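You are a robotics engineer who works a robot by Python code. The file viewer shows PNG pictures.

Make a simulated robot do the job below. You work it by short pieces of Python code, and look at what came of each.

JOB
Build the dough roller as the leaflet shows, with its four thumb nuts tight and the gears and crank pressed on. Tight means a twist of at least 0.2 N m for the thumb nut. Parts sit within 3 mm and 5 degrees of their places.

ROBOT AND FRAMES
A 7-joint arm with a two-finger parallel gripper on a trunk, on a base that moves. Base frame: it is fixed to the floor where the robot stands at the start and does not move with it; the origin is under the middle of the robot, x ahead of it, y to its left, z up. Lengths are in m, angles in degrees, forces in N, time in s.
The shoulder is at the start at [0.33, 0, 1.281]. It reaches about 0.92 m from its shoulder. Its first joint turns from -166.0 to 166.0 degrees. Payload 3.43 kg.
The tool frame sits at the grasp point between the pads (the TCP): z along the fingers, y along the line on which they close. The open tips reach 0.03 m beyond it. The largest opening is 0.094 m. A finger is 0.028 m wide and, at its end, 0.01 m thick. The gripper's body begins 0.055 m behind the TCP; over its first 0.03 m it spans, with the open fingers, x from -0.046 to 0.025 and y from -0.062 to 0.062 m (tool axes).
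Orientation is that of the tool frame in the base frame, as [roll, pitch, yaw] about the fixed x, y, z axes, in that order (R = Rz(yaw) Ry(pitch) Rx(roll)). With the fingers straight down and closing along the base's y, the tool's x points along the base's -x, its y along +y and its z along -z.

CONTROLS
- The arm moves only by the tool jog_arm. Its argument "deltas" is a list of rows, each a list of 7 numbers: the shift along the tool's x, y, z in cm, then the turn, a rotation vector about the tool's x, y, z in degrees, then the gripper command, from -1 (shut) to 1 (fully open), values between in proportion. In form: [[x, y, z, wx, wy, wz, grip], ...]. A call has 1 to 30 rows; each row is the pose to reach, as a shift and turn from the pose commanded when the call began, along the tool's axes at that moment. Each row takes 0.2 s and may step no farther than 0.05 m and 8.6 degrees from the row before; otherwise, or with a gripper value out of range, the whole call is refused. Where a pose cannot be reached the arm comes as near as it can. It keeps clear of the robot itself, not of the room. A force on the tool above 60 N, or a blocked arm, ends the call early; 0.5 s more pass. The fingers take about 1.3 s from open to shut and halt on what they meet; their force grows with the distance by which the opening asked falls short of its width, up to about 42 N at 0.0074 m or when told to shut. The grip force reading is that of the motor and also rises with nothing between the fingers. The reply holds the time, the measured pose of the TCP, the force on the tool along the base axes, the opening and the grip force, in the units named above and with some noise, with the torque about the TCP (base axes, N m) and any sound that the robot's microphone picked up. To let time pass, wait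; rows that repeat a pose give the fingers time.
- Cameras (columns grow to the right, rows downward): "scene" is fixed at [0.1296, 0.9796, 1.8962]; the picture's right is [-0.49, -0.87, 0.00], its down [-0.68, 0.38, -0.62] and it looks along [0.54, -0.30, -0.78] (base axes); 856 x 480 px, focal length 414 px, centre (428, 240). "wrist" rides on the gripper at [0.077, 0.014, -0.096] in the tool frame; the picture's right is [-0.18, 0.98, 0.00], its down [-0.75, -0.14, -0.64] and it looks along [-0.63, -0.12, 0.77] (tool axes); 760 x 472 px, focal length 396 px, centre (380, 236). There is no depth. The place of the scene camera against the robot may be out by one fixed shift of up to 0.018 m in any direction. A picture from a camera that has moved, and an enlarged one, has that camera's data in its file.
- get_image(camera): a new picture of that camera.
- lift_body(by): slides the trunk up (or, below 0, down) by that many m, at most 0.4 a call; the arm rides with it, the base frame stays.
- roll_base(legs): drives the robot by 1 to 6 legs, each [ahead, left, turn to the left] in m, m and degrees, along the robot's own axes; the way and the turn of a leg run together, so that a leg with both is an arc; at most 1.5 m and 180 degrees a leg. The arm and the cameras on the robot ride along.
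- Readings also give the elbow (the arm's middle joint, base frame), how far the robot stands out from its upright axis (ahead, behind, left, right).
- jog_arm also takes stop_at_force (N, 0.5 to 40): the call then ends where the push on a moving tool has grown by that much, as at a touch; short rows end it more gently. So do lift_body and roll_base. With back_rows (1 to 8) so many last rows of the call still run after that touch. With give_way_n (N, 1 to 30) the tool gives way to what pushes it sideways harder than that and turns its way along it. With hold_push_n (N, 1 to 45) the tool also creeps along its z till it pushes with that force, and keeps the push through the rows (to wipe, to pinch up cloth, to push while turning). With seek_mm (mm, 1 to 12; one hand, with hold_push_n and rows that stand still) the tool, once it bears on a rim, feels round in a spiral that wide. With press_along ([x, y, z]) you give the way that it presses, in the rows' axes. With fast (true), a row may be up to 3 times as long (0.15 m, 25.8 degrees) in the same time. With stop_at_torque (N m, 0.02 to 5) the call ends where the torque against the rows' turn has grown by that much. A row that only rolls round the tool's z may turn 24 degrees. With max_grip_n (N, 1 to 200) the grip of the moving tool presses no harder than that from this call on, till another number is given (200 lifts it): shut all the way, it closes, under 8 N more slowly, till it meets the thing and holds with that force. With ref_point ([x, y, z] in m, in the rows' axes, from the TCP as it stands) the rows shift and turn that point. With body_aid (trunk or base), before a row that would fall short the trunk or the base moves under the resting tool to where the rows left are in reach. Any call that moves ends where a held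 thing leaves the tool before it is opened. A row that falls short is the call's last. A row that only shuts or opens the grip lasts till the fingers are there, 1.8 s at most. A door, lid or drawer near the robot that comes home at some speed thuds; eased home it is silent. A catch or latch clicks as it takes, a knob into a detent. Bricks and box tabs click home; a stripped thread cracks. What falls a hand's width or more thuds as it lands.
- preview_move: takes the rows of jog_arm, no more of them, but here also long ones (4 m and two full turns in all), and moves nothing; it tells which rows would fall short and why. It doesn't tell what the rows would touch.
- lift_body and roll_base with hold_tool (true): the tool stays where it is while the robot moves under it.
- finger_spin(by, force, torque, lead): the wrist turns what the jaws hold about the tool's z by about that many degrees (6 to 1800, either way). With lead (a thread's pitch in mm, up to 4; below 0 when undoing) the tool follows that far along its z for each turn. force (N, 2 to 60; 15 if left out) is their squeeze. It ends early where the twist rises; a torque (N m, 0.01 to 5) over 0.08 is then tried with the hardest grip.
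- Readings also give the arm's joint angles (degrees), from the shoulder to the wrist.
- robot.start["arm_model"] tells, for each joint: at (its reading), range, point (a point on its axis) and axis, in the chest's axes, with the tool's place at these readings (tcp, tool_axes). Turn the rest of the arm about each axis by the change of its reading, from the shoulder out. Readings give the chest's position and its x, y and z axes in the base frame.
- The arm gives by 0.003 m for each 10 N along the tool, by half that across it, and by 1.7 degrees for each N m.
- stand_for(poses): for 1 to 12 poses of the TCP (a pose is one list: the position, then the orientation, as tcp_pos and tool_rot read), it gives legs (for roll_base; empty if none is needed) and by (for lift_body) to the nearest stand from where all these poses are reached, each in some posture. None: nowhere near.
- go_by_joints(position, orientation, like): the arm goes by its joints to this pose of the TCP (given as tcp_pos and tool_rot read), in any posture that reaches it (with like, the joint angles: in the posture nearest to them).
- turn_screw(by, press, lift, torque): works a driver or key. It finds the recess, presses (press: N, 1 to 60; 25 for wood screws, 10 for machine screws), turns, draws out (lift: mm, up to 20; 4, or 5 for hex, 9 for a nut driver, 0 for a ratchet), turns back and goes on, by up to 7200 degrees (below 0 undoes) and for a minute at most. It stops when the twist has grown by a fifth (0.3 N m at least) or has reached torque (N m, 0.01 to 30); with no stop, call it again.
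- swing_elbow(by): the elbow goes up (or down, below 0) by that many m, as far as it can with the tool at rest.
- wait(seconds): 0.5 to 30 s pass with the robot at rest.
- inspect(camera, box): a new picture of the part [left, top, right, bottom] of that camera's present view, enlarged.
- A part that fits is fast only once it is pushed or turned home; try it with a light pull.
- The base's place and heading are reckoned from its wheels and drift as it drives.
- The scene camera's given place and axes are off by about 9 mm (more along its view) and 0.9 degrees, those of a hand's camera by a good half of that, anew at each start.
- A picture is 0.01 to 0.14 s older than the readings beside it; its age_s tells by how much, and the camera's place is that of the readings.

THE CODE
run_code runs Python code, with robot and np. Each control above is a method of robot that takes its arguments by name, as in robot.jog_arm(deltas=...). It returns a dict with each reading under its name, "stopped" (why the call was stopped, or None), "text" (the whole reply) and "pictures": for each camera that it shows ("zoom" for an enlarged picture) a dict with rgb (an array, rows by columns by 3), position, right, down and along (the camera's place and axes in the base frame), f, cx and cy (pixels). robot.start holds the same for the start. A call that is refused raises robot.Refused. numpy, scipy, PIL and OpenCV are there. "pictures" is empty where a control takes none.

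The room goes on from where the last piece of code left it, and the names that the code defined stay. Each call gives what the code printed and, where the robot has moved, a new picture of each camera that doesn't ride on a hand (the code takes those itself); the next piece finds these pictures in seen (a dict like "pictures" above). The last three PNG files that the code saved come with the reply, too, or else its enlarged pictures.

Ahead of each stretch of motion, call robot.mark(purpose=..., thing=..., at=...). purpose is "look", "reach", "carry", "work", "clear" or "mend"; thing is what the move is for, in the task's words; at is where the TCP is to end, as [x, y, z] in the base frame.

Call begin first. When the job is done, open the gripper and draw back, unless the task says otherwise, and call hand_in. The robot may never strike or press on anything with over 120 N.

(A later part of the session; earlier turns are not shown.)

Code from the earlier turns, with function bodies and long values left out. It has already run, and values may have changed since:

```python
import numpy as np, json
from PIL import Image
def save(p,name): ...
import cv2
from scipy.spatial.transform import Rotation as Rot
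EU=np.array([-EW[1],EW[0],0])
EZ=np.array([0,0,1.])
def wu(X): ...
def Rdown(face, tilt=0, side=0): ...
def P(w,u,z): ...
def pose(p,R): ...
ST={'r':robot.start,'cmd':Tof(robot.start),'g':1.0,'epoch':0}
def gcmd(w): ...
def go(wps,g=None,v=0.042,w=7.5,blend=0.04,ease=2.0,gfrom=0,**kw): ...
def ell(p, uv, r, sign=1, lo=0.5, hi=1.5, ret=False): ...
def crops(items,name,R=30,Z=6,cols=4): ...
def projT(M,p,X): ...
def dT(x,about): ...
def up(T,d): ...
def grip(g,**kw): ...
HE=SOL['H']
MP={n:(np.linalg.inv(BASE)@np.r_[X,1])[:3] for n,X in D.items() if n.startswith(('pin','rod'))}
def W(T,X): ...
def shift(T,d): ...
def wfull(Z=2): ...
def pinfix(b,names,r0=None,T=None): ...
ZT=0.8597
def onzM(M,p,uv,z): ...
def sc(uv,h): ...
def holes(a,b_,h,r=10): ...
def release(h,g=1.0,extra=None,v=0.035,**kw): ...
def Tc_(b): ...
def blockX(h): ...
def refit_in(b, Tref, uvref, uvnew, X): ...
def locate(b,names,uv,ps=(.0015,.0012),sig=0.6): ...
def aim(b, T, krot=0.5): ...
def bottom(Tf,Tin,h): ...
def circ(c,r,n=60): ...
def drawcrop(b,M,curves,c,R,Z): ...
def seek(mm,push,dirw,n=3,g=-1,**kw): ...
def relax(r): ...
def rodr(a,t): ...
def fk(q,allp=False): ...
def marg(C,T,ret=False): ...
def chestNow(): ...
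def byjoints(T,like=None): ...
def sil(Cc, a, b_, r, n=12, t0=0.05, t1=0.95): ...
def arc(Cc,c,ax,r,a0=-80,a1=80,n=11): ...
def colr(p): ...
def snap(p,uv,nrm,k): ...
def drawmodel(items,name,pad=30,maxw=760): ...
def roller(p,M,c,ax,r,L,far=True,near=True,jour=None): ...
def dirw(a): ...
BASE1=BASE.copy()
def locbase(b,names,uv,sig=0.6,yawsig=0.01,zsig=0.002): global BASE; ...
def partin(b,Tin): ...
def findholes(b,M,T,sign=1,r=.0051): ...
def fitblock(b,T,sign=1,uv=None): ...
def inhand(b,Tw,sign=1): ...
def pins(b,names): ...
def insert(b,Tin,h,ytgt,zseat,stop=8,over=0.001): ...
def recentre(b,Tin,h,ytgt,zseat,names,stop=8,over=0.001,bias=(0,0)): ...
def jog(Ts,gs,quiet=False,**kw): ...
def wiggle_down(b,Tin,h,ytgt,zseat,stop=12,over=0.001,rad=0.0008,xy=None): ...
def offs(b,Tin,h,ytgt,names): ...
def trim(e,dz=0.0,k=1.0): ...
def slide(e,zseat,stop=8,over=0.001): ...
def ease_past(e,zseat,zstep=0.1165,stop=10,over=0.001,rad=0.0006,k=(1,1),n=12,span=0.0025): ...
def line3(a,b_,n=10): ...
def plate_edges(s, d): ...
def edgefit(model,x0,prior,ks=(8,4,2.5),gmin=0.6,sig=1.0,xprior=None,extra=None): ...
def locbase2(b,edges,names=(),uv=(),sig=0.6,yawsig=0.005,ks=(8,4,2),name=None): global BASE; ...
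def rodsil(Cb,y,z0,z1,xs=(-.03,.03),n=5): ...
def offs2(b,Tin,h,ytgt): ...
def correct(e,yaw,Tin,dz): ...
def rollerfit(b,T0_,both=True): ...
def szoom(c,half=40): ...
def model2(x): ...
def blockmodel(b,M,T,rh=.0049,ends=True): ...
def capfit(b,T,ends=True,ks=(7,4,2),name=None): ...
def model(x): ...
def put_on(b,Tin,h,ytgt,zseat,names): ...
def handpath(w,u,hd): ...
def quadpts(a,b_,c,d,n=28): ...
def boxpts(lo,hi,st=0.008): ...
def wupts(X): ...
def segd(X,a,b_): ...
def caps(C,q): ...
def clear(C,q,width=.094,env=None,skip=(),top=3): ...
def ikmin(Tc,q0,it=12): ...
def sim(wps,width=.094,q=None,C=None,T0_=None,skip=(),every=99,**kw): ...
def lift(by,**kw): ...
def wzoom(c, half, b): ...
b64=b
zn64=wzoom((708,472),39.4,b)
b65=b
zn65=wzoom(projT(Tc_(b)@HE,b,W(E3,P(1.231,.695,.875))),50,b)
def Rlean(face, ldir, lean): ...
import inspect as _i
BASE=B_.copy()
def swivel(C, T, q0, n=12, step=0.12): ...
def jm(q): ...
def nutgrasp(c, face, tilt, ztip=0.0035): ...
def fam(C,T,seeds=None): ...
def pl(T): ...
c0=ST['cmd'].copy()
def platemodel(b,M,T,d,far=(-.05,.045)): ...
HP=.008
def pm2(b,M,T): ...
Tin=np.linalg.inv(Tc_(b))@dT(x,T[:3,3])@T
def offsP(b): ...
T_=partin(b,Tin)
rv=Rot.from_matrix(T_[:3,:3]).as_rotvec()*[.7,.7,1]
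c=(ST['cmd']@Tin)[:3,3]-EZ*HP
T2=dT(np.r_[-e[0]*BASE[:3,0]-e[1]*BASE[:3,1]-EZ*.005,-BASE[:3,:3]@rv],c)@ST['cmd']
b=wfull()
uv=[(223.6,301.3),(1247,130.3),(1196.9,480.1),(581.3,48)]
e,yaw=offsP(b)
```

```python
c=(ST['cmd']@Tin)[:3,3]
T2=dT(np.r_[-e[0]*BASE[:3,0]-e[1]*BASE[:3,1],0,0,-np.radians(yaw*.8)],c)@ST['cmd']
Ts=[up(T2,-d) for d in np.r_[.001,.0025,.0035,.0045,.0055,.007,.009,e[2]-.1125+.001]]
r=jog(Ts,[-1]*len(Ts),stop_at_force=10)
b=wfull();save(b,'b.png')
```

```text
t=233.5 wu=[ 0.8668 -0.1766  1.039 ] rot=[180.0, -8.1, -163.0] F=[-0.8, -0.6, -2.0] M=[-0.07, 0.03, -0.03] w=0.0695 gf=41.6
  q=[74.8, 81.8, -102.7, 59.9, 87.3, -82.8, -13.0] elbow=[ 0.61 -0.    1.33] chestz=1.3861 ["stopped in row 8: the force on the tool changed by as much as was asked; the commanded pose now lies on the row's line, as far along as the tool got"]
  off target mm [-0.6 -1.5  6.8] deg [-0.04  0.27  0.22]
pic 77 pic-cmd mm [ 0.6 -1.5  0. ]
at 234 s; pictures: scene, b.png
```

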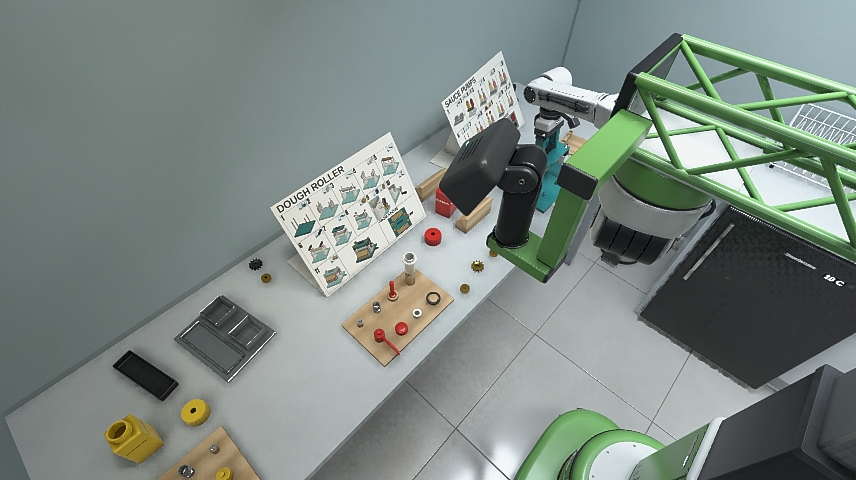

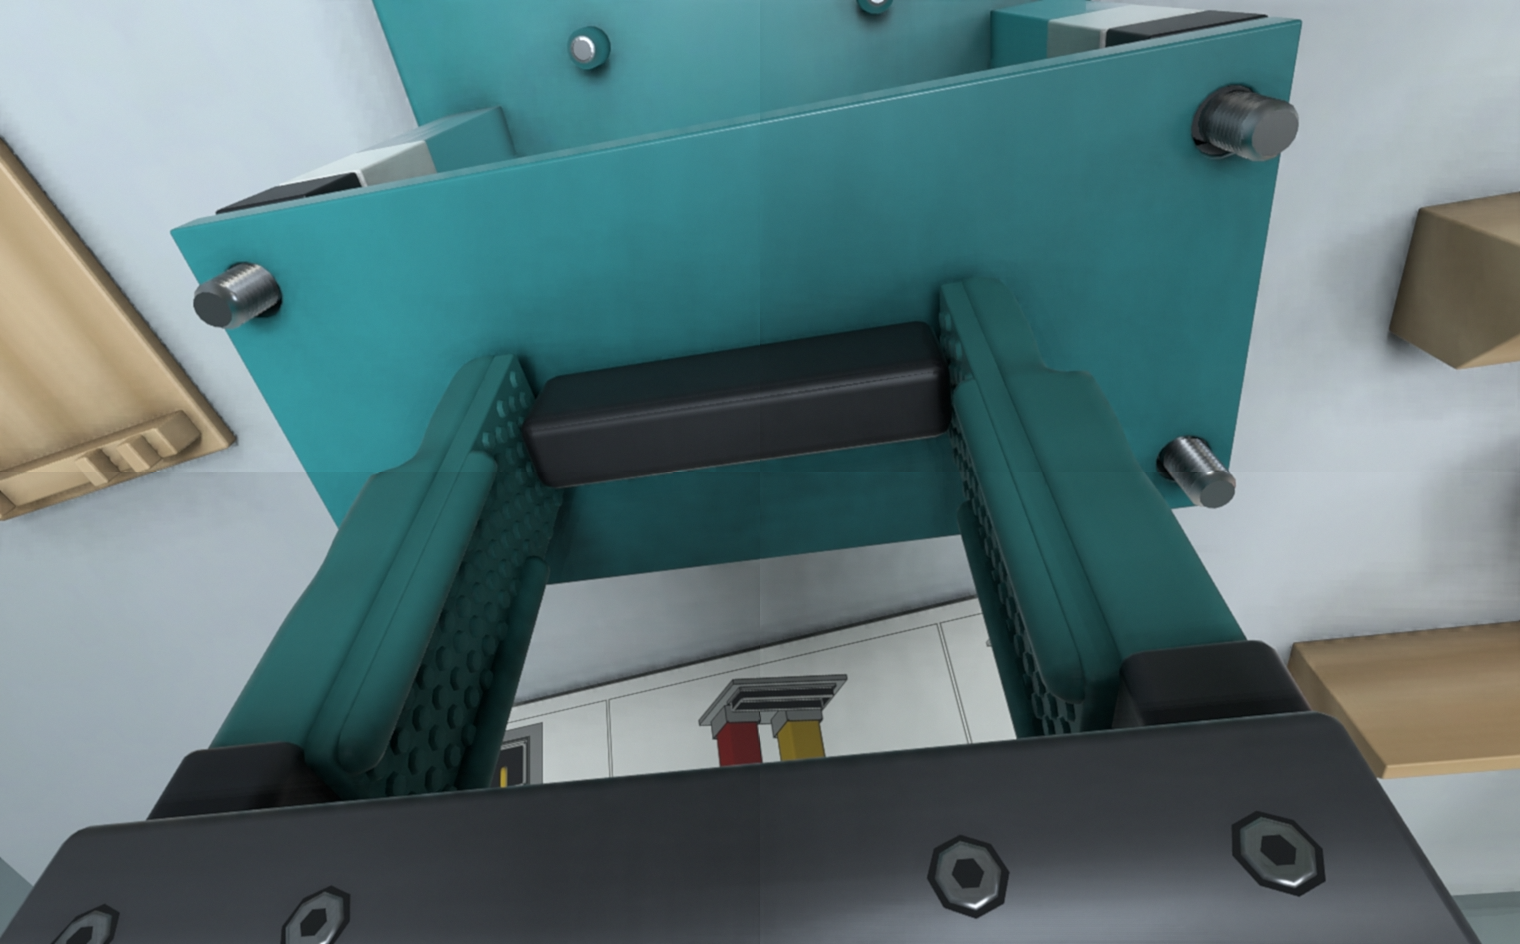

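```python
M=Tc_(b)@HE;T=Tc_(b)@Tin
x,sd=edgefit(lambda x:pm2(b,M,dT(x[:6],T[:3,3])@T)[3:],np.zeros(6),[.001,.001,.001,.003,.006,.01],ks=(4,2));print(x*1000)
uv=[(208.5,309),(1276.5,132.5),(1217,492),(583,48)]
def tipfit(b,uv,r):
    # flat top of a rod: region growing on colour
    im=cv2.GaussianBlur(b['rgb'],(0,0),.7).astype(int);x0,y0=int(round(uv[0])),int(round(uv[1]));R=int(r*1.6)
    sub=im[y0-R:y0+R+1,x0-R:x0+R+1];ref=np.median(sub[R-3:R+4,R-3:R+4].reshape(-1,3),0)
    m=(np.abs(sub-ref).max(2)<9).astype(np.uint8);m=cv2.morphologyEx(m,cv2.MORPH_OPEN,cv2.getStructuringElement(cv2.MORPH_ELLIPSE,(int(r)|1,int(r)|1)))
    n,lab=cv2.connectedComponents(m);ys,xs=np.nonzero(lab==lab[R,R]);return np.array([xs.mean()+x0-R,ys.mean()+y0-R])
uv=[tipfit(b,uv[0],17),tipfit(b,uv[1],22),tipfit(b,uv[2],16),ell(b,uv[3],11,-1,lo=.6,hi=1.4)];print(np.round(uv,1))
crops([(b,u) for u in uv]+[(b,(250,295)),(b,(1225,122)),(b,(1184,460)),(b,(230,215))],'c.png',R=45,Z=4)
locbase(b,['rodFR_t','rodFL_t','rodBL_t','pinFR'],uv,yawsig=.008);e,yaw=offsP(b);print(e,yaw)
```

```text
edgefit n 57 median |res| 0.11 >2px 0
[-0.133  -0.0416  0.0983 -0.1094  3.4783 -1.9874]
[[ 212.9  308.9]
 [1273.9  131.6]
 [1216.8  493.1]
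 [ 583.1   47.8]]
res [ 0.3 -0.9  0.2 -0.7 -0.2  0.7 -0.6  1.7 -0.1  0.   0.5 -0.3  0.4 -1.7] base moved mm [-0.62  0.65  1.05] yaw -0.12 -> [ 0.8628 -0.1732  0.8789] -1.02
[[-29.23 -80.86 117.68]
 [-29.81  79.13 117.03]
 [ 30.77 -80.64 117.58]
 [ 30.19  79.36 116.93]] [-0.24  0.09  0.21]
[ 0.0005 -0.0008  0.1173] 0.21
at 234 s; pictures: c.png
```

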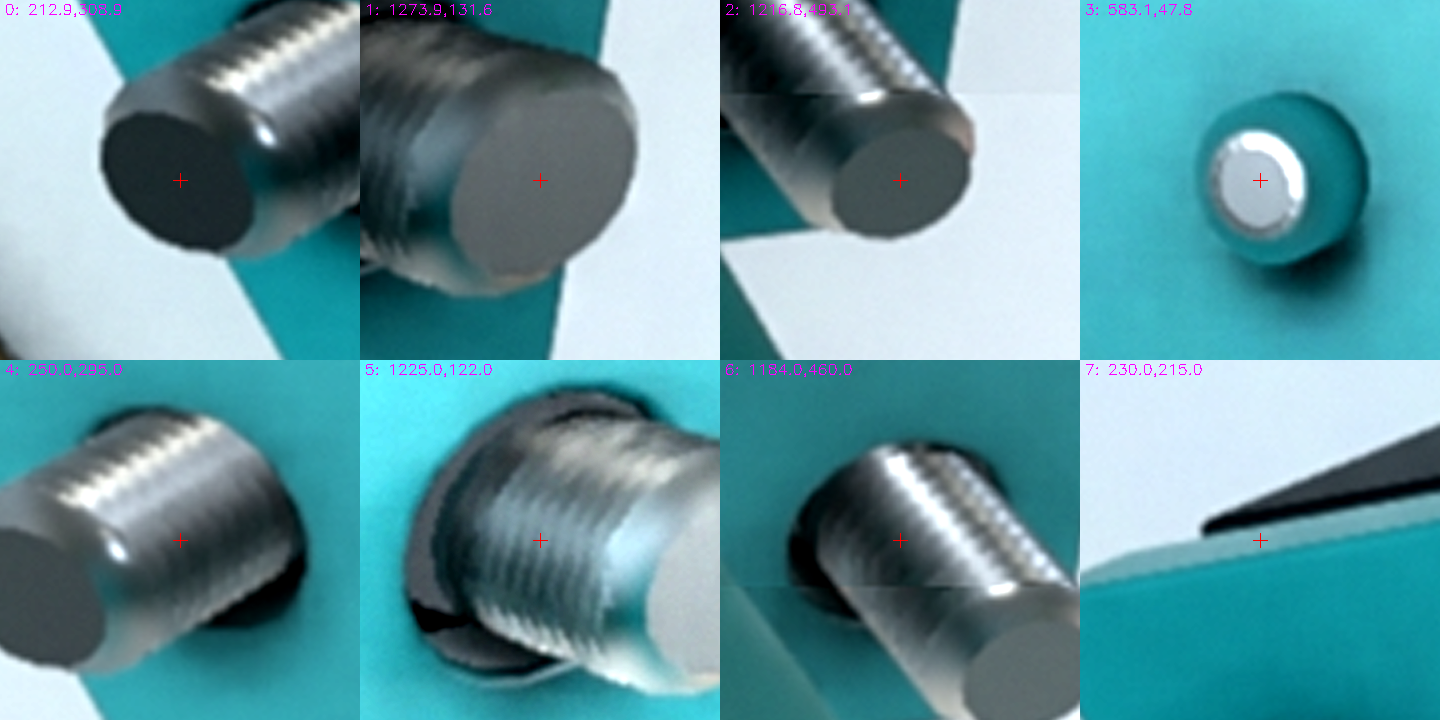

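```python
c=(ST['cmd']@Tin)[:3,3]
T2=dT(np.r_[-e[0]*BASE[:3,0]-e[1]*BASE[:3,1],0,0,-np.radians(yaw*.5)],c)@ST['cmd']
Ts=[up(T2,.0004),T2]+[shift(up(T2,-d),.0004*(np.cos(j*1.3)*BASE[:3,0]+np.sin(j*1.3)*BASE[:3,1])) for j,d in enumerate(np.linspace(.0004,.002,5))]+[up(T2,-d) for d in(.003,.0045,.006)]
r=jog(Ts,[-1]*len(Ts),stop_at_force=10)
b=wfull();save(b,'b.png')
```

```text
t=235.9 wu=[ 0.8672 -0.1753  1.0348] rot=[-179.9, -7.6, -163.2] F=[0.1, -1.0, 2.4] M=[0.06, -0.15, 0.05] w=0.0695 gf=41.8
  q=[75.3, 81.4, -102.6, 60.6, 86.9, -82.3, -12.5] elbow=[ 0.61 -0.    1.32] chestz=1.3868 
  off target mm [ 0.3 -1.   1.8] deg [ 0.01 -0.24  0.14]
pic 78 pic-cmd mm [-0.  -3.2  2. ]
at 236 s; pictures: scene, b.png
```

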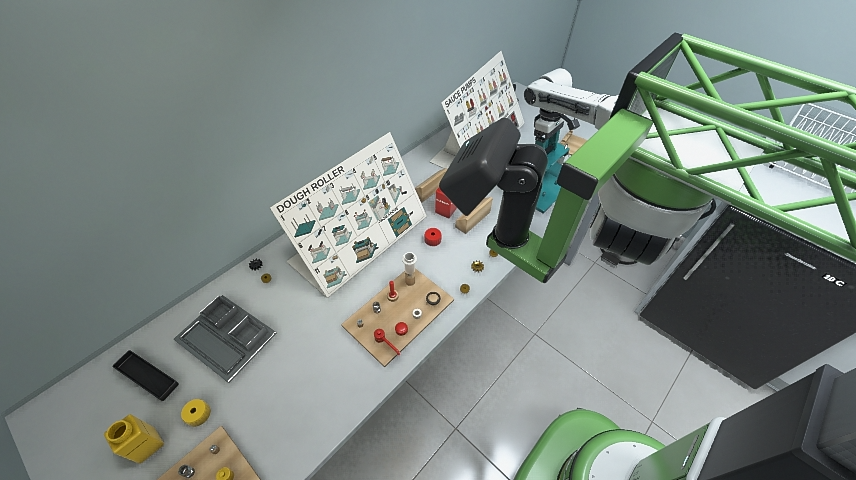

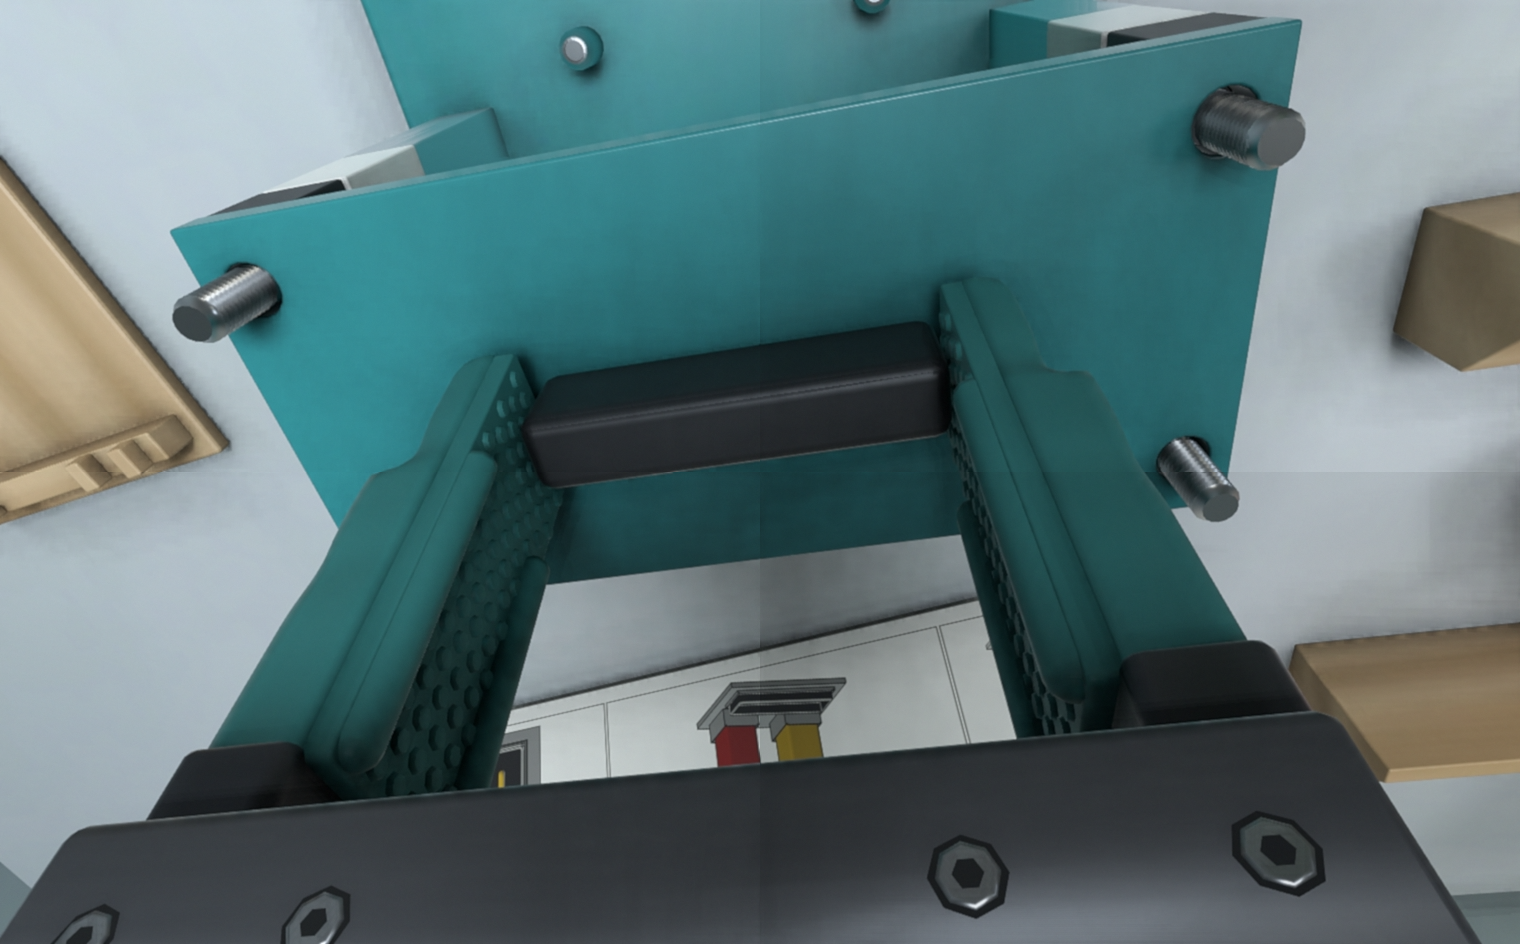

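```python
uv=[tipfit(b,(193,323),17),tipfit(b,(1280,141),22),tipfit(b,(1219,505),16),ell(b,(575,49),11,-1,lo=.6,hi=1.4)];print(np.round(uv,1))
B_=BASE.copy()
locbase(b,['rodFR_t','rodFL_t','rodBL_t','pinFR'],uv,yawsig=.008,zsig=.004);e,yaw=offsP(b);print(e,yaw)
BASE[2,3]=.8782
z1=szoom((478,270),28);save(z1,'z.png')
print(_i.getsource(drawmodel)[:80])
Image.fromarray(np.hstack([zn64['rgb'],zn65['rgb']])).save('c.png')
```

```text
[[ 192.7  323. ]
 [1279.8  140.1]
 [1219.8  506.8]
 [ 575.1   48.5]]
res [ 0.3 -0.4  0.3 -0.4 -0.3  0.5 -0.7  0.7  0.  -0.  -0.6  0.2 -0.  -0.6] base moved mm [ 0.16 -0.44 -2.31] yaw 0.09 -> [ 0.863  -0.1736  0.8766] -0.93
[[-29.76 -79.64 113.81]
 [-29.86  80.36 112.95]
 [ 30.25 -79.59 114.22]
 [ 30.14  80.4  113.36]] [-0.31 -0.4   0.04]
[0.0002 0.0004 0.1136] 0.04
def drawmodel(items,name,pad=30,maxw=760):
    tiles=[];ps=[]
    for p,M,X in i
at 236 s; pictures: z.png, c.png
```

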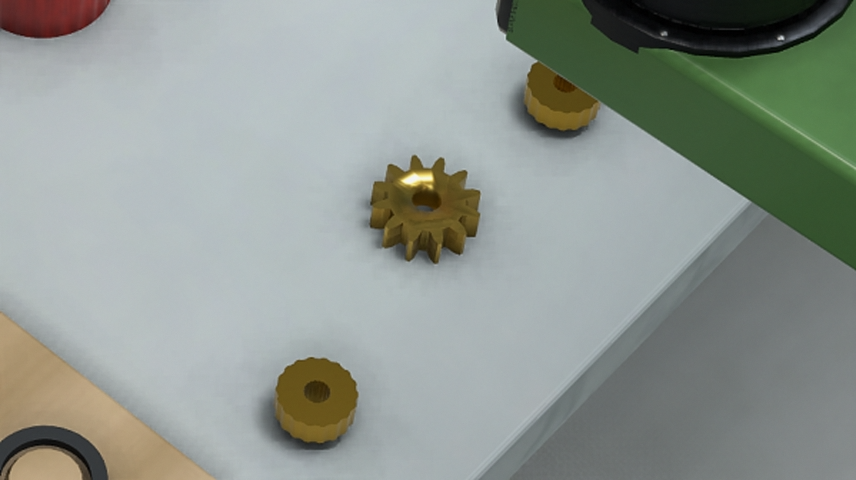

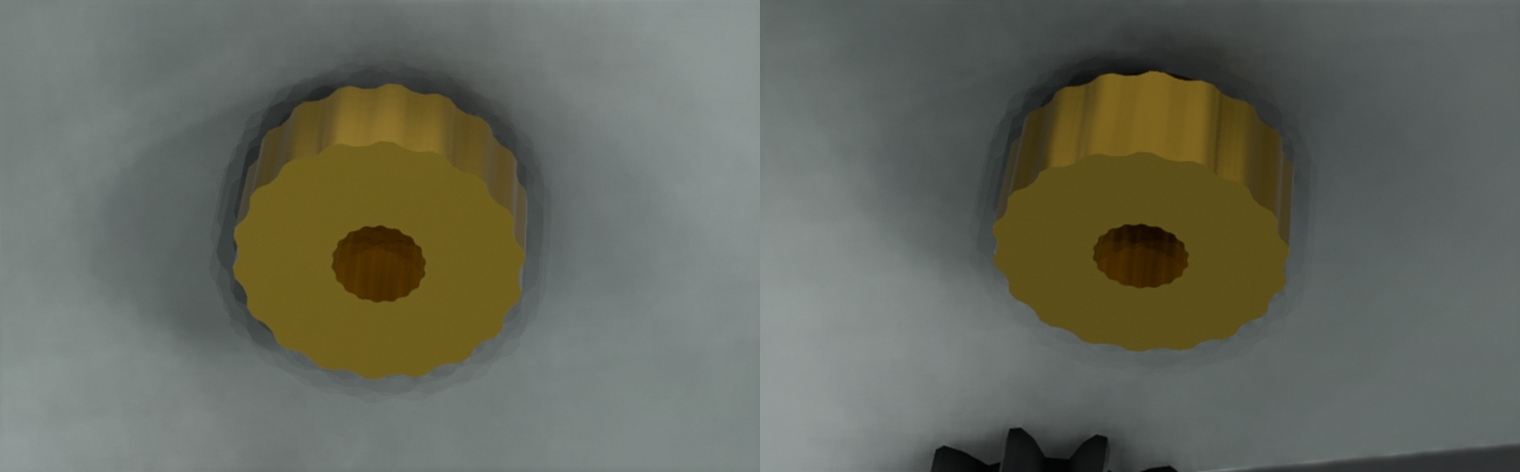

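```python
D_=BASE@np.linalg.inv(BASE1)
nA=W(D_,P(.802,.171,.875));nB=W(D_,P(.785,.332,.875));print(wu(nA),wu(nB))
Tg=pose(np.r_[nA[:2],ZT+.034],Rdown(-30))
T1=up(ST['cmd'],.05);wps=[T1,pose(P(.83,.02,1.075),Rdown(-15,-3)),up(Tg,.085),up(Tg,.045)]
sim(wps,blend=[.025,.08,.04])
robot.mark(purpose='clear',thing='top plate',at=[float(v) for v in T1[:3,3]])
r=jog([ST['cmd']],[gcmd(.082)])
robot.mark(purpose='reach',thing='first thumb nut',at=[float(v) for v in Tg[:3,3]])
r=go(wps,g=gcmd(.05),gfrom=.35,blend=[.025,.08,.04])
b=wfull();save(b,'b.png')
```

```text
[0.793  0.1779 0.8744] [0.7775 0.3391 0.8744]
rows 13 worst (0.089, 'finger', 'rampA', 9) end q [  91.   68. -124.  127.   51.  -79.   78.] elbow [0.51 0.01 1.23] [(0.092, 'body', 'rampA'), (0.097, 'finger', 'rampA'), (0.132, 'finger', 'rampA')]
t=237.1 wu=[ 0.8676 -0.1755  1.0344] rot=[-179.9, -7.6, -163.2] F=[-1.2, 0.3, 0.0] M=[0.02, 0.03, 0.01] w=0.0812 gf=0.1
  q=[75.3, 81.4, -102.6, 60.5, 86.8, -82.3, -12.6] elbow=[ 0.61 -0.    1.32] chestz=1.3867 ['mean force: [-0.11, -0.04, -0.19]']
  off target mm [ 0.6 -1.2  1.4] deg [ 0.01 -0.24  0.14]
t=240.1 wu=[0.7925 0.1751 0.9379] rot=[179.9, 0.2, 167.6] F=[0.7, -0.5, 0.3] M=[0.03, -0.01, 0.01] w=0.0496 gf=0.2
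  q=[91.8, 66.7, -123.8, 127.3, 50.5, -80.3, 76.1] elbow=[0.5  0.01 1.22] chestz=1.3867 
  off target mm [ 0.2 -2.  -0.5] deg [ 0.13 -0.12  0.08]
pic 79 pic-cmd mm [-0.3 -2.7 -0.9]
at 240 s; pictures: scene, b.png
```

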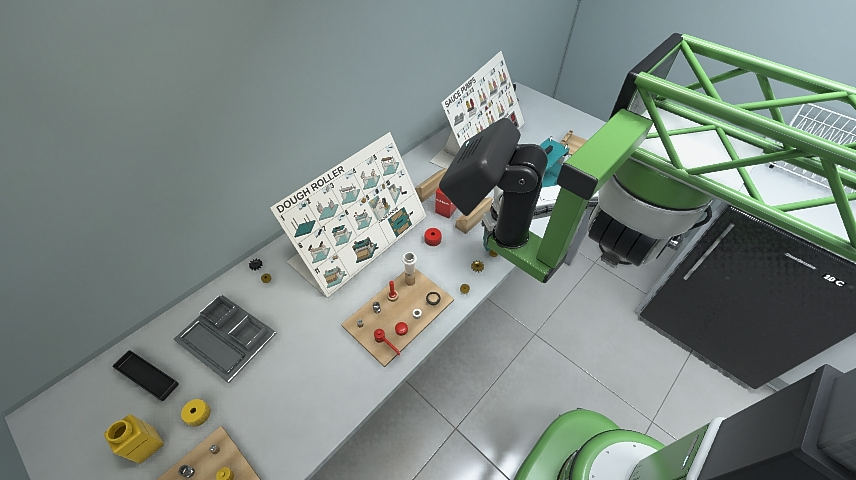

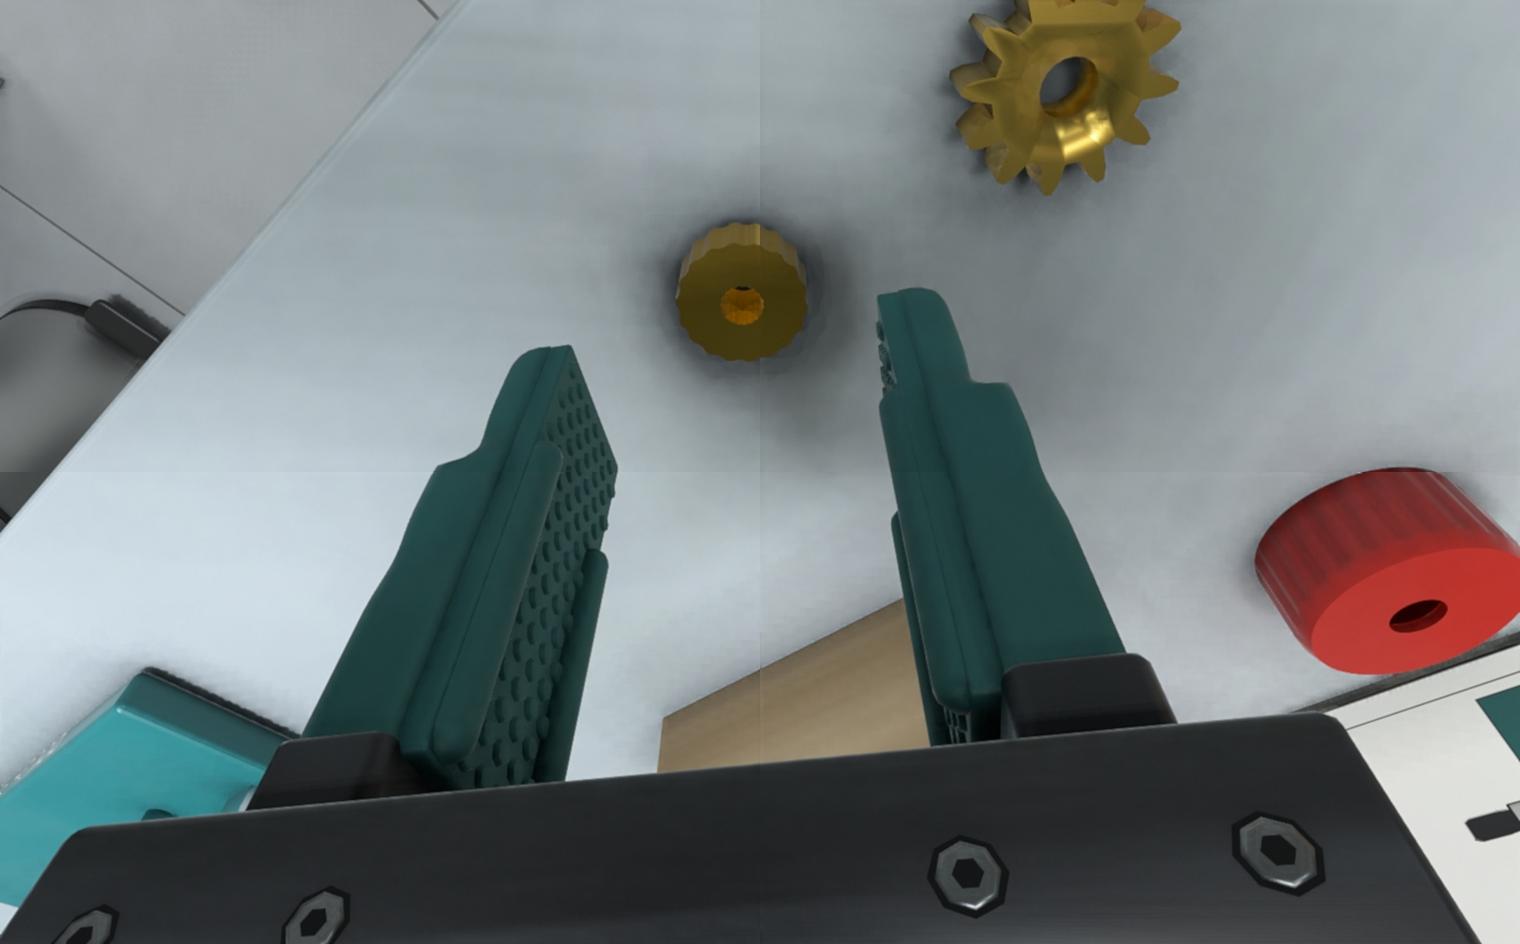

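```python
zA=wzoom((742,295),42,b);zG=wzoom((1065,100),55,b);bG=b
def nutmodel(p,M,c,R,rh,a0=0,a1=360,ax=None):
    an=np.radians(np.linspace(a0,a1,91));E=np.c_[np.cos(an),np.sin(an),0*an]
    return [(p,M,c+R*E),(p,M,c+rh*E[::2])]
def nutfit(p,c0,R0=.0143,rh0=.0046,zs=.002,Rs=.001,name=None,ks=(20,10,6)):
    M=Tc_(p)@HE
    x,sd=edgefit(lambda x:nutmodel(p,M,c0+x[:3],x[3],x[4]),[0,0,0,R0,rh0],[.003,.003,zs,Rs,.0005],ks=ks,sig=2,gmin=.15)
    if name: drawmodel(nutmodel(p,M,c0+x[:3],x[3],x[4]),name,maxw=600)
    print('nut',wu(c0+x[:3]),'R',(x[3:]*1000).round(2),'sd',(sd*1000).round(2));return c0+x[:3],x[3],x[4]
M=Tc_(b)@HE;c0=onzM(M,b,(742,306),.875)
cA,RN,RH=nutfit(zA,c0,zs=.0001,name='m.png')
for zz,bb in((zn64,b64),(zn65,b65)):
    Mz=Tc_(zz)@HE;print(wu(Mz[:3,3]));nutfit(zz,onzM(Mz,zz,(379,262) if zz is zn64 else (381,256),.875),zs=.0001)
save(zG,'z.png')
```

```text
Traceback (most recent call last):
  File "code127", line 1, in <module>
    zA=wzoom((742,295),42,b);zG=wzoom((1065,100),55,b);bG=b
                                ~~~~~^^^^^^^^^^^^^^^^^
  File "code91", line 3, in wzoom
    p=dict(zoom([c[0]/2-half*760/472,c[1]/2-half,c[0]/2+half*760/472,c[1]/2+half],cam='wrist'));p['T']=b['T'];p['cmd']=b['cmd'];return p
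           ~~~~^^^^^^^^^^^^^^^^^^^^^^^^^^^^^^^^^^^^^^^^^^^^^^^^^^^^^^^^^^^^^^^^^^^^^^^^^^^^^^^
  File "code2", line 3, in zoom
    r=robot.inspect(camera=cam,box=box); p=r['pictures']['zoom']
Refused: -5.0 is not a number from 0 to 472
at 240 s; pictures: 634_zoom.png
```

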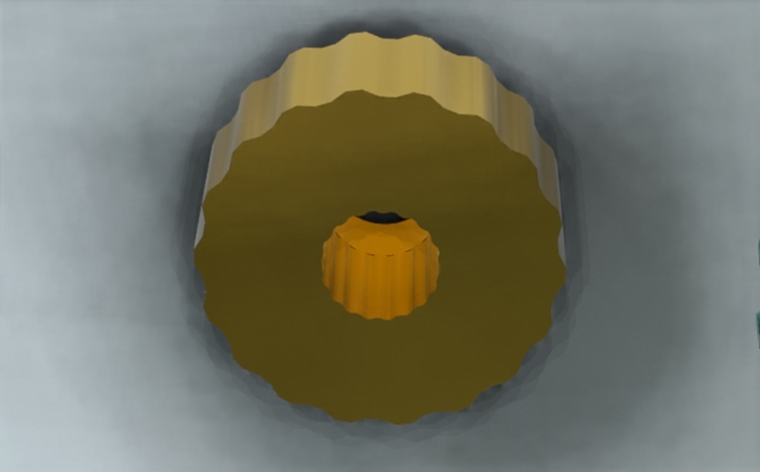

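```python
zG=wzoom((1065,112),55,b);bG=b
def nutmodel(p,M,c,R,rh,a0=0,a1=360,ax=None):
    an=np.radians(np.linspace(a0,a1,91));E=np.c_[np.cos(an),np.sin(an),0*an]
    return [(p,M,c+R*E),(p,M,c+rh*E[::2])]
def nutfit(p,c0,R0=.0143,rh0=.0046,zs=.002,Rs=.001,name=None,ks=(20,10,6)):
    M=Tc_(p)@HE
    x,sd=edgefit(lambda x:nutmodel(p,M,c0+x[:3],x[3],x[4]),[0,0,0,R0,rh0],[.003,.003,zs,Rs,.0005],ks=ks,sig=2,gmin=.15)
    if name: drawmodel(nutmodel(p,M,c0+x[:3],x[3],x[4]),name,maxw=600)
    print('nut',wu(c0+x[:3]),'R',(x[3:]*1000).round(2),'sd',(sd*1000).round(2));return c0+x[:3],x[3],x[4]
M=Tc_(zA)@HE;c0=onzM(M,zA,(381,266),.875)
cA,RN,RH=nutfit(zA,c0,zs=.0001,name='m.png')
for zz,bb in((zn64,b64),(zn65,b65)):
    Mz=Tc_(zz)@HE;print(wu(Mz[:3,3]));nutfit(zz,onzM(Mz,zz,(379,262) if zz is zn64 else (381,256),.875),zs=.0001)
save(zG,'z.png')
```

```text
edgefit n 137 median |res| 0.45 >2px 22
nut [0.7941 0.1772 0.875 ] R [13.68  4.43] sd [0.06 0.04 0.1  0.03 0.03]
[1.0952 0.6993 1.0566]
edgefit n 137 median |res| 0.52 >2px 0
nut [1.2263 0.6965 0.875 ] R [13.57  4.39] sd [0.08 0.04 0.1  0.04 0.04]
[1.0895 0.7003 0.9917]
edgefit n 137 median |res| 0.49 >2px 1
nut [1.2282 0.6964 0.875 ] R [13.69  4.43] sd [0.12 0.05 0.1  0.05 0.04]
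at 240 s; pictures: m.png, z.png
```

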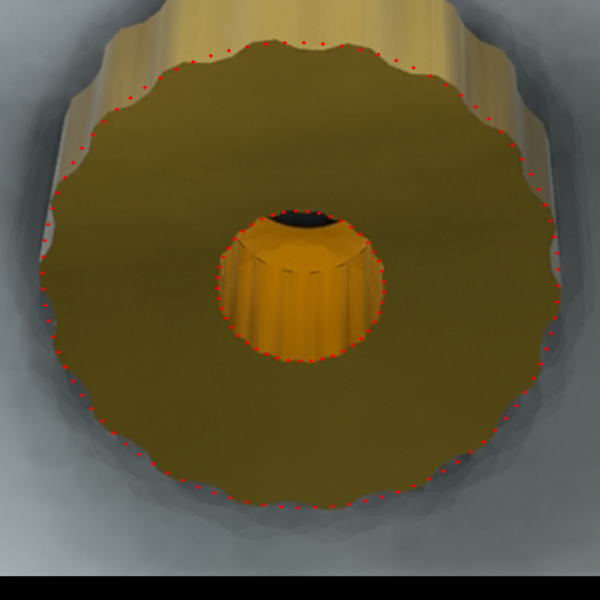

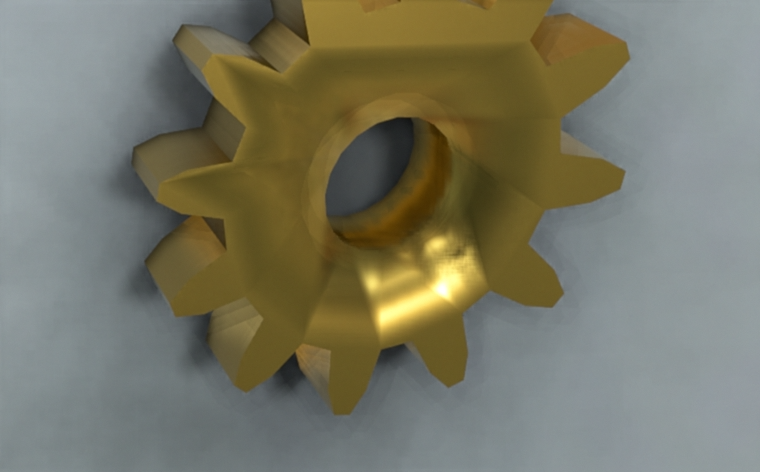

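```python
M=Tc_(zA)@HE
cA2=M[:3,3]+(cA-M[:3,3])*(.877-M[2,3])/(cA[2]-M[2,3])
Tg=pose(np.r_[cA2[:2],ZT+.0345],Rdown(-30))
r=go([up(Tg,.02),Tg],v=.02,blend=.01,stop_at_force=10)
b=wfull();M=Tc_(b)@HE
zA2=wzoom(projT(M,b,cA2),50,b)
for z in(.875,.877,.879):
    for zz in(zA,zA2):
        Mz=Tc_(zz)@HE;c_=onzM(Mz,zz,projT(Mz,zz,cA2),z);c_,_,_=nutfit(zz,c_,R0=.0135,zs=.00001,name='m.png');print('   in tool',(W(np.linalg.inv(Tc_(b)),c_)*1000).round(2))
```

```text
t=242.4 wu=[0.7925 0.1754 0.892 ] rot=[179.9, 0.2, 167.7] F=[0.0, 0.2, 0.1] M=[0.01, 0.0, 0.03] w=0.0496 gf=0.0
  q=[91.1, 63.6, -127.7, 121.4, 46.7, -76.2, 74.7] elbow=[0.51 0.02 1.2 ] chestz=1.3856 
  off target mm [-0.  -1.7 -1.9] deg [ 0.13 -0.12  0.18]
pic 80 pic-cmd mm [ 0.3 -1.5 -1. ]
edgefit n 137 median |res| 0.45 >2px 22
nut [0.7941 0.1772 0.875 ] R [13.67  4.43] sd [0.03 0.03 0.01 0.03 0.03]
   in tool [-1.02 -0.29 19.2 ]
edgefit n 137 median |res| 0.51 >2px 22
nut [0.795  0.1765 0.875 ] R [13.88  4.47] sd [0.03 0.03 0.01 0.03 0.03]
   in tool [-2.12 -0.4  19.2 ]
edgefit n 137 median |res| 0.45 >2px 22
nut [0.7933 0.1779 0.877 ] R [13.49  4.37] sd [0.03 0.03 0.01 0.03 0.03]
   in tool [ 0.02 -0.04 17.2 ]
edgefit n 137 median |res| 0.52 >2px 22
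nut [0.7939 0.1776 0.877 ] R [13.61  4.39] sd [0.03 0.03 0.01 0.03 0.03]
   in tool [-0.62 -0.04 17.2 ]
edgefit n 137 median |res| 0.46 >2px 22
nut [0.7925 0.1786 0.879 ] R [13.31  4.31] sd [0.03 0.03 0.01 0.03 0.03]
   in tool [ 1.07  0.21 15.2 ]
edgefit n 137 median |res| 0.51 >2px 22
nut [0.7927 0.1786 0.879 ] R [13.35  4.31] sd [0.03 0.03 0.01 0.03 0.03]
   in tool [ 0.89  0.31 15.2 ]
at 242 s; pictures: scene, m.png
```

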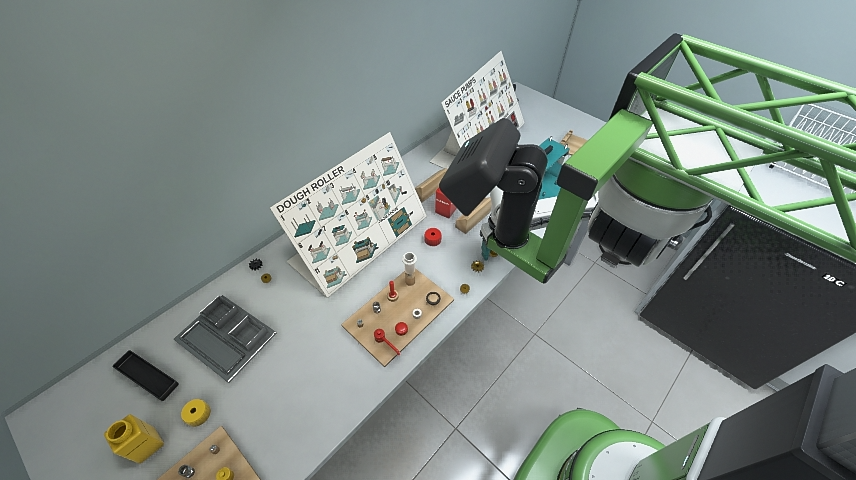

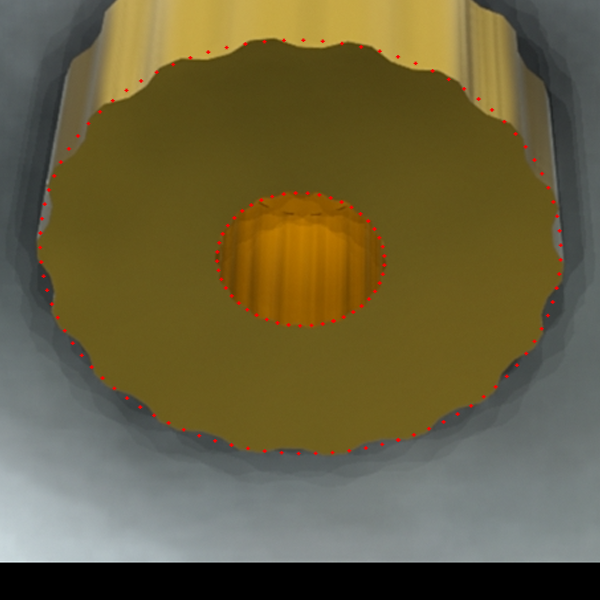

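```python
r=grip(-1)
b=wfull();M=Tc_(b)@HE;zA3=wzoom(projT(M,b,cA2),50,b)
for z in(.877,.879):
    Mz=Tc_(zA3)@HE;c_=onzM(Mz,zA3,projT(Mz,zA3,cA2),z);c_,_,_=nutfit(zA3,c_,R0=.0135,zs=.00001,name='m.png');print('   in tool',(W(np.linalg.inv(Tc_(b)),c_)*1000).round(2))
save(b,'b.png');save(zA3,'z.png')
```

```text
t=243.6 wu=[0.793  0.1752 0.892 ] rot=[179.9, 0.1, 167.7] F=[0.7, -0.3, 0.3] M=[0.02, 0.04, -0.01] w=0.0255 gf=42.2
  q=[91.0, 63.6, -127.6, 121.3, 46.8, -76.3, 74.7] elbow=[0.51 0.02 1.2 ] chestz=1.3856 ['mean force: [-0.28, 0.04, 0.0]']
  off target mm [ 0.4 -1.9 -1.9] deg [ 0.15 -0.02  0.18]
pic 81 pic-cmd mm [ 0.7 -1.7 -1. ]
edgefit n 135 median |res| 0.88 >2px 13
nut [0.7935 0.1778 0.877 ] R [13.54  4.4 ] sd [0.03 0.03 0.01 0.04 0.03]
   in tool [-0.21 -0.07 17.2 ]
edgefit n 136 median |res| 0.86 >2px 15
nut [0.7924 0.1788 0.879 ] R [13.29  4.31] sd [0.03 0.03 0.01 0.04 0.03]
   in tool [ 1.28  0.28 15.2 ]
at 244 s; pictures: scene, m.png, b.png, z.png
```

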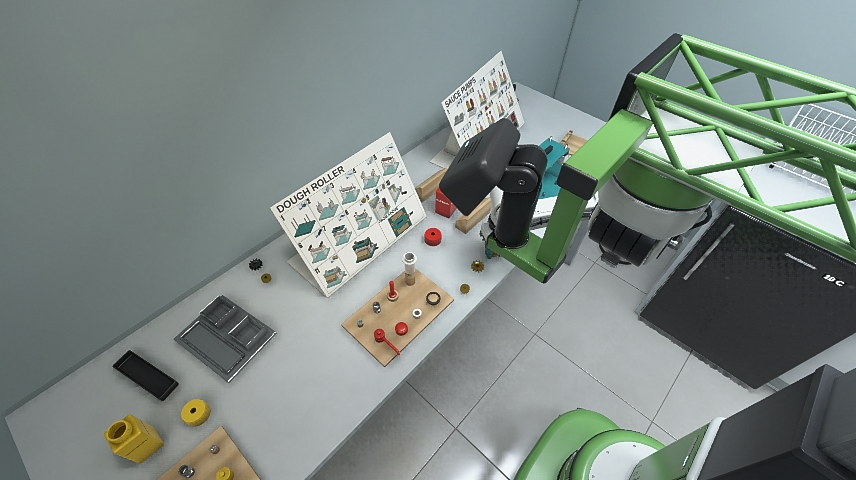

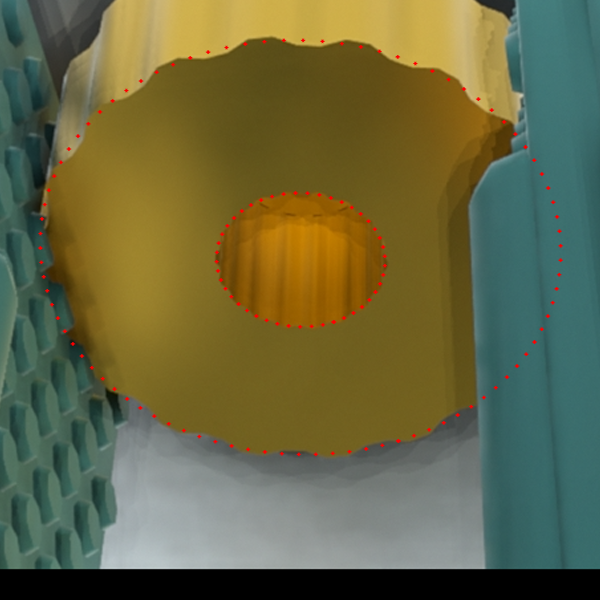

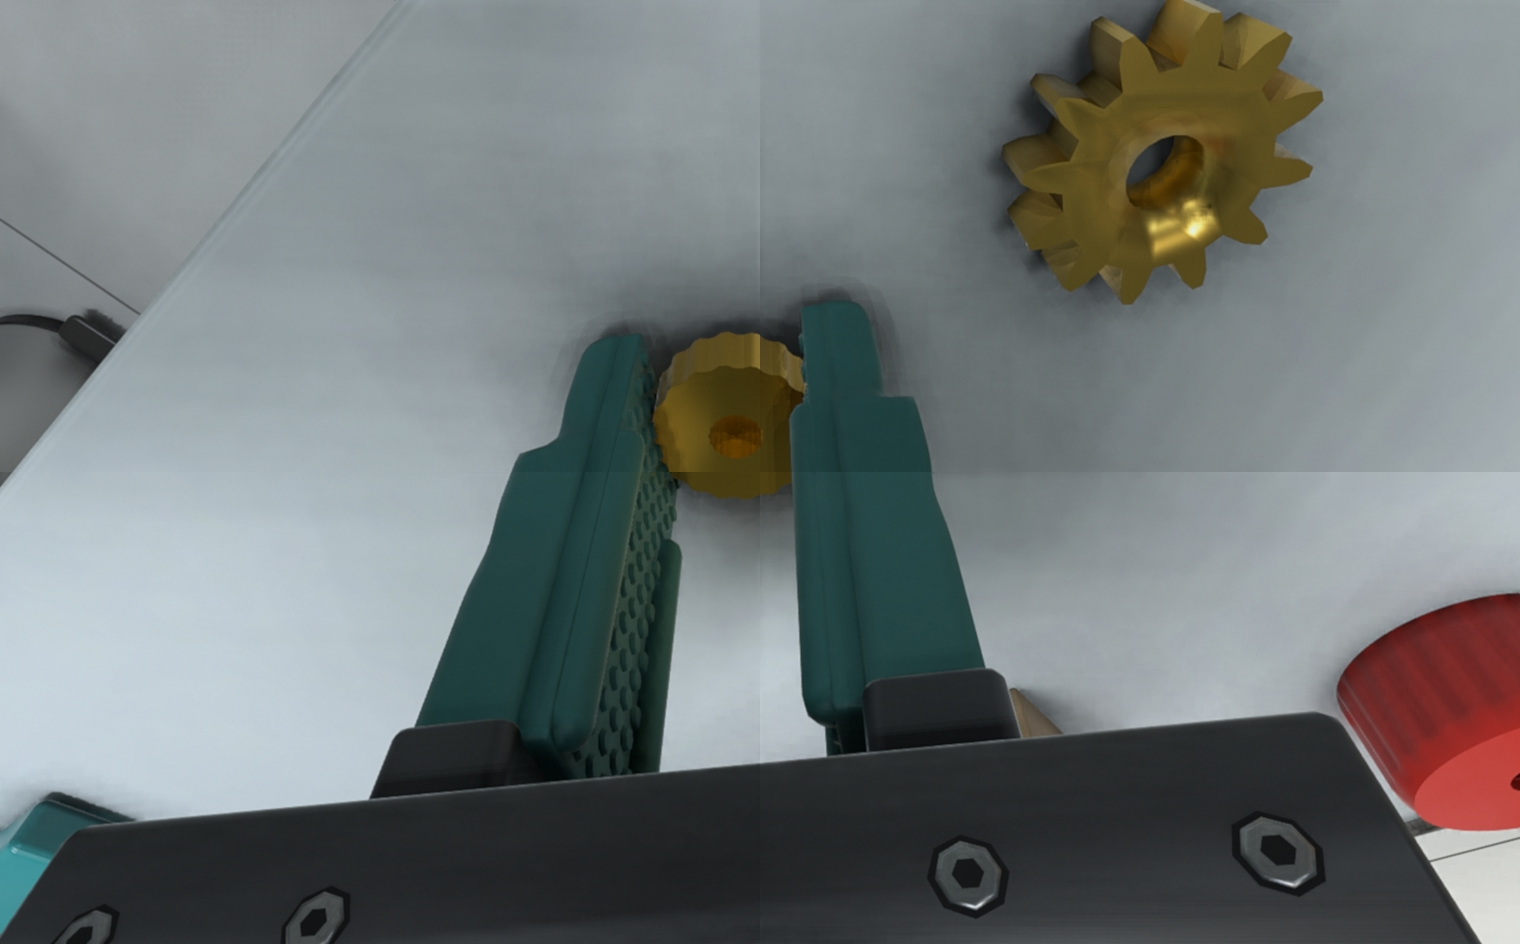

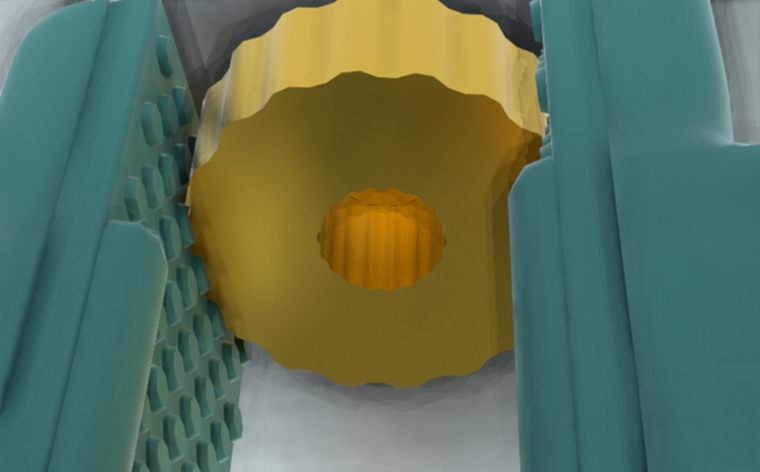

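```python
NT=np.array([.0008,.0001,.0158]);NH=.0185   # nut's top centre in the tool, its height
def overrod(rod,h,face,NT=NT):
    R=Rdown(face);return pose(W(BASE,MP['rod'+rod+'_t'])+EZ*(h+NH)-R@NT,R)
Tt=overrod('FR',.025,0)
wps=[up(ST['cmd'],.09),pose(P(.80,.0,1.085),Rdown(-15)),shift(up(Tt,.01),EU*.03),Tt]
sim(wps,width=.03,blend=[.05,.08,.02])
robot.mark(purpose='carry',thing='first thumb nut',at=[float(v) for v in overrod('FR',0,0)[:3,3]])
r=go(wps,blend=[.05,.08,.02])
b=wfull();save(b,'b.png')
M=Tc_(b)@HE;nm=['rodFR_t','rodFL_t','pinFR','pinFL'];pr=projT(M,b,W(BASE,[MP[n] for n in nm]));print(pr);crops([(b,u) for u in pr],'c.png',R=40,Z=4)
```

```text
rows 15 worst (0.07, 'body', 'rampA', 0) end q [ 77.  84. -99.  48.  91. -79. -29.] elbow [ 0.6  -0.01  1.34] [(0.27, 'body', 'table'), (0.291, 'finger', 'rampA'), (0.291, 'finger', 'leafS')]
t=247.0 wu=[ 0.832  -0.2552  1.0733] rot=[-179.6, 0.2, -162.2] F=[-0.5, 0.2, 0.4] M=[-0.01, -0.03, 0.0] w=0.0255 gf=42.1
  q=[77.2, 82.6, -97.5, 47.5, 89.3, -79.2, -29.3] elbow=[ 0.6  -0.01  1.34] chestz=1.3907 
  off target mm [-0.2 -0.9 -1.4] deg [-0.31 -0.19  0.28]
pic 82 pic-cmd mm [ 1.6 -2.7 -0. ]
[[ 742.248   305.922 ]
 [1612.3383  182.5056]
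 [ 872.2539   22.0003]
 [1151.4089  -27.6304]]
at 247 s; pictures: scene, b.png, c.png
```

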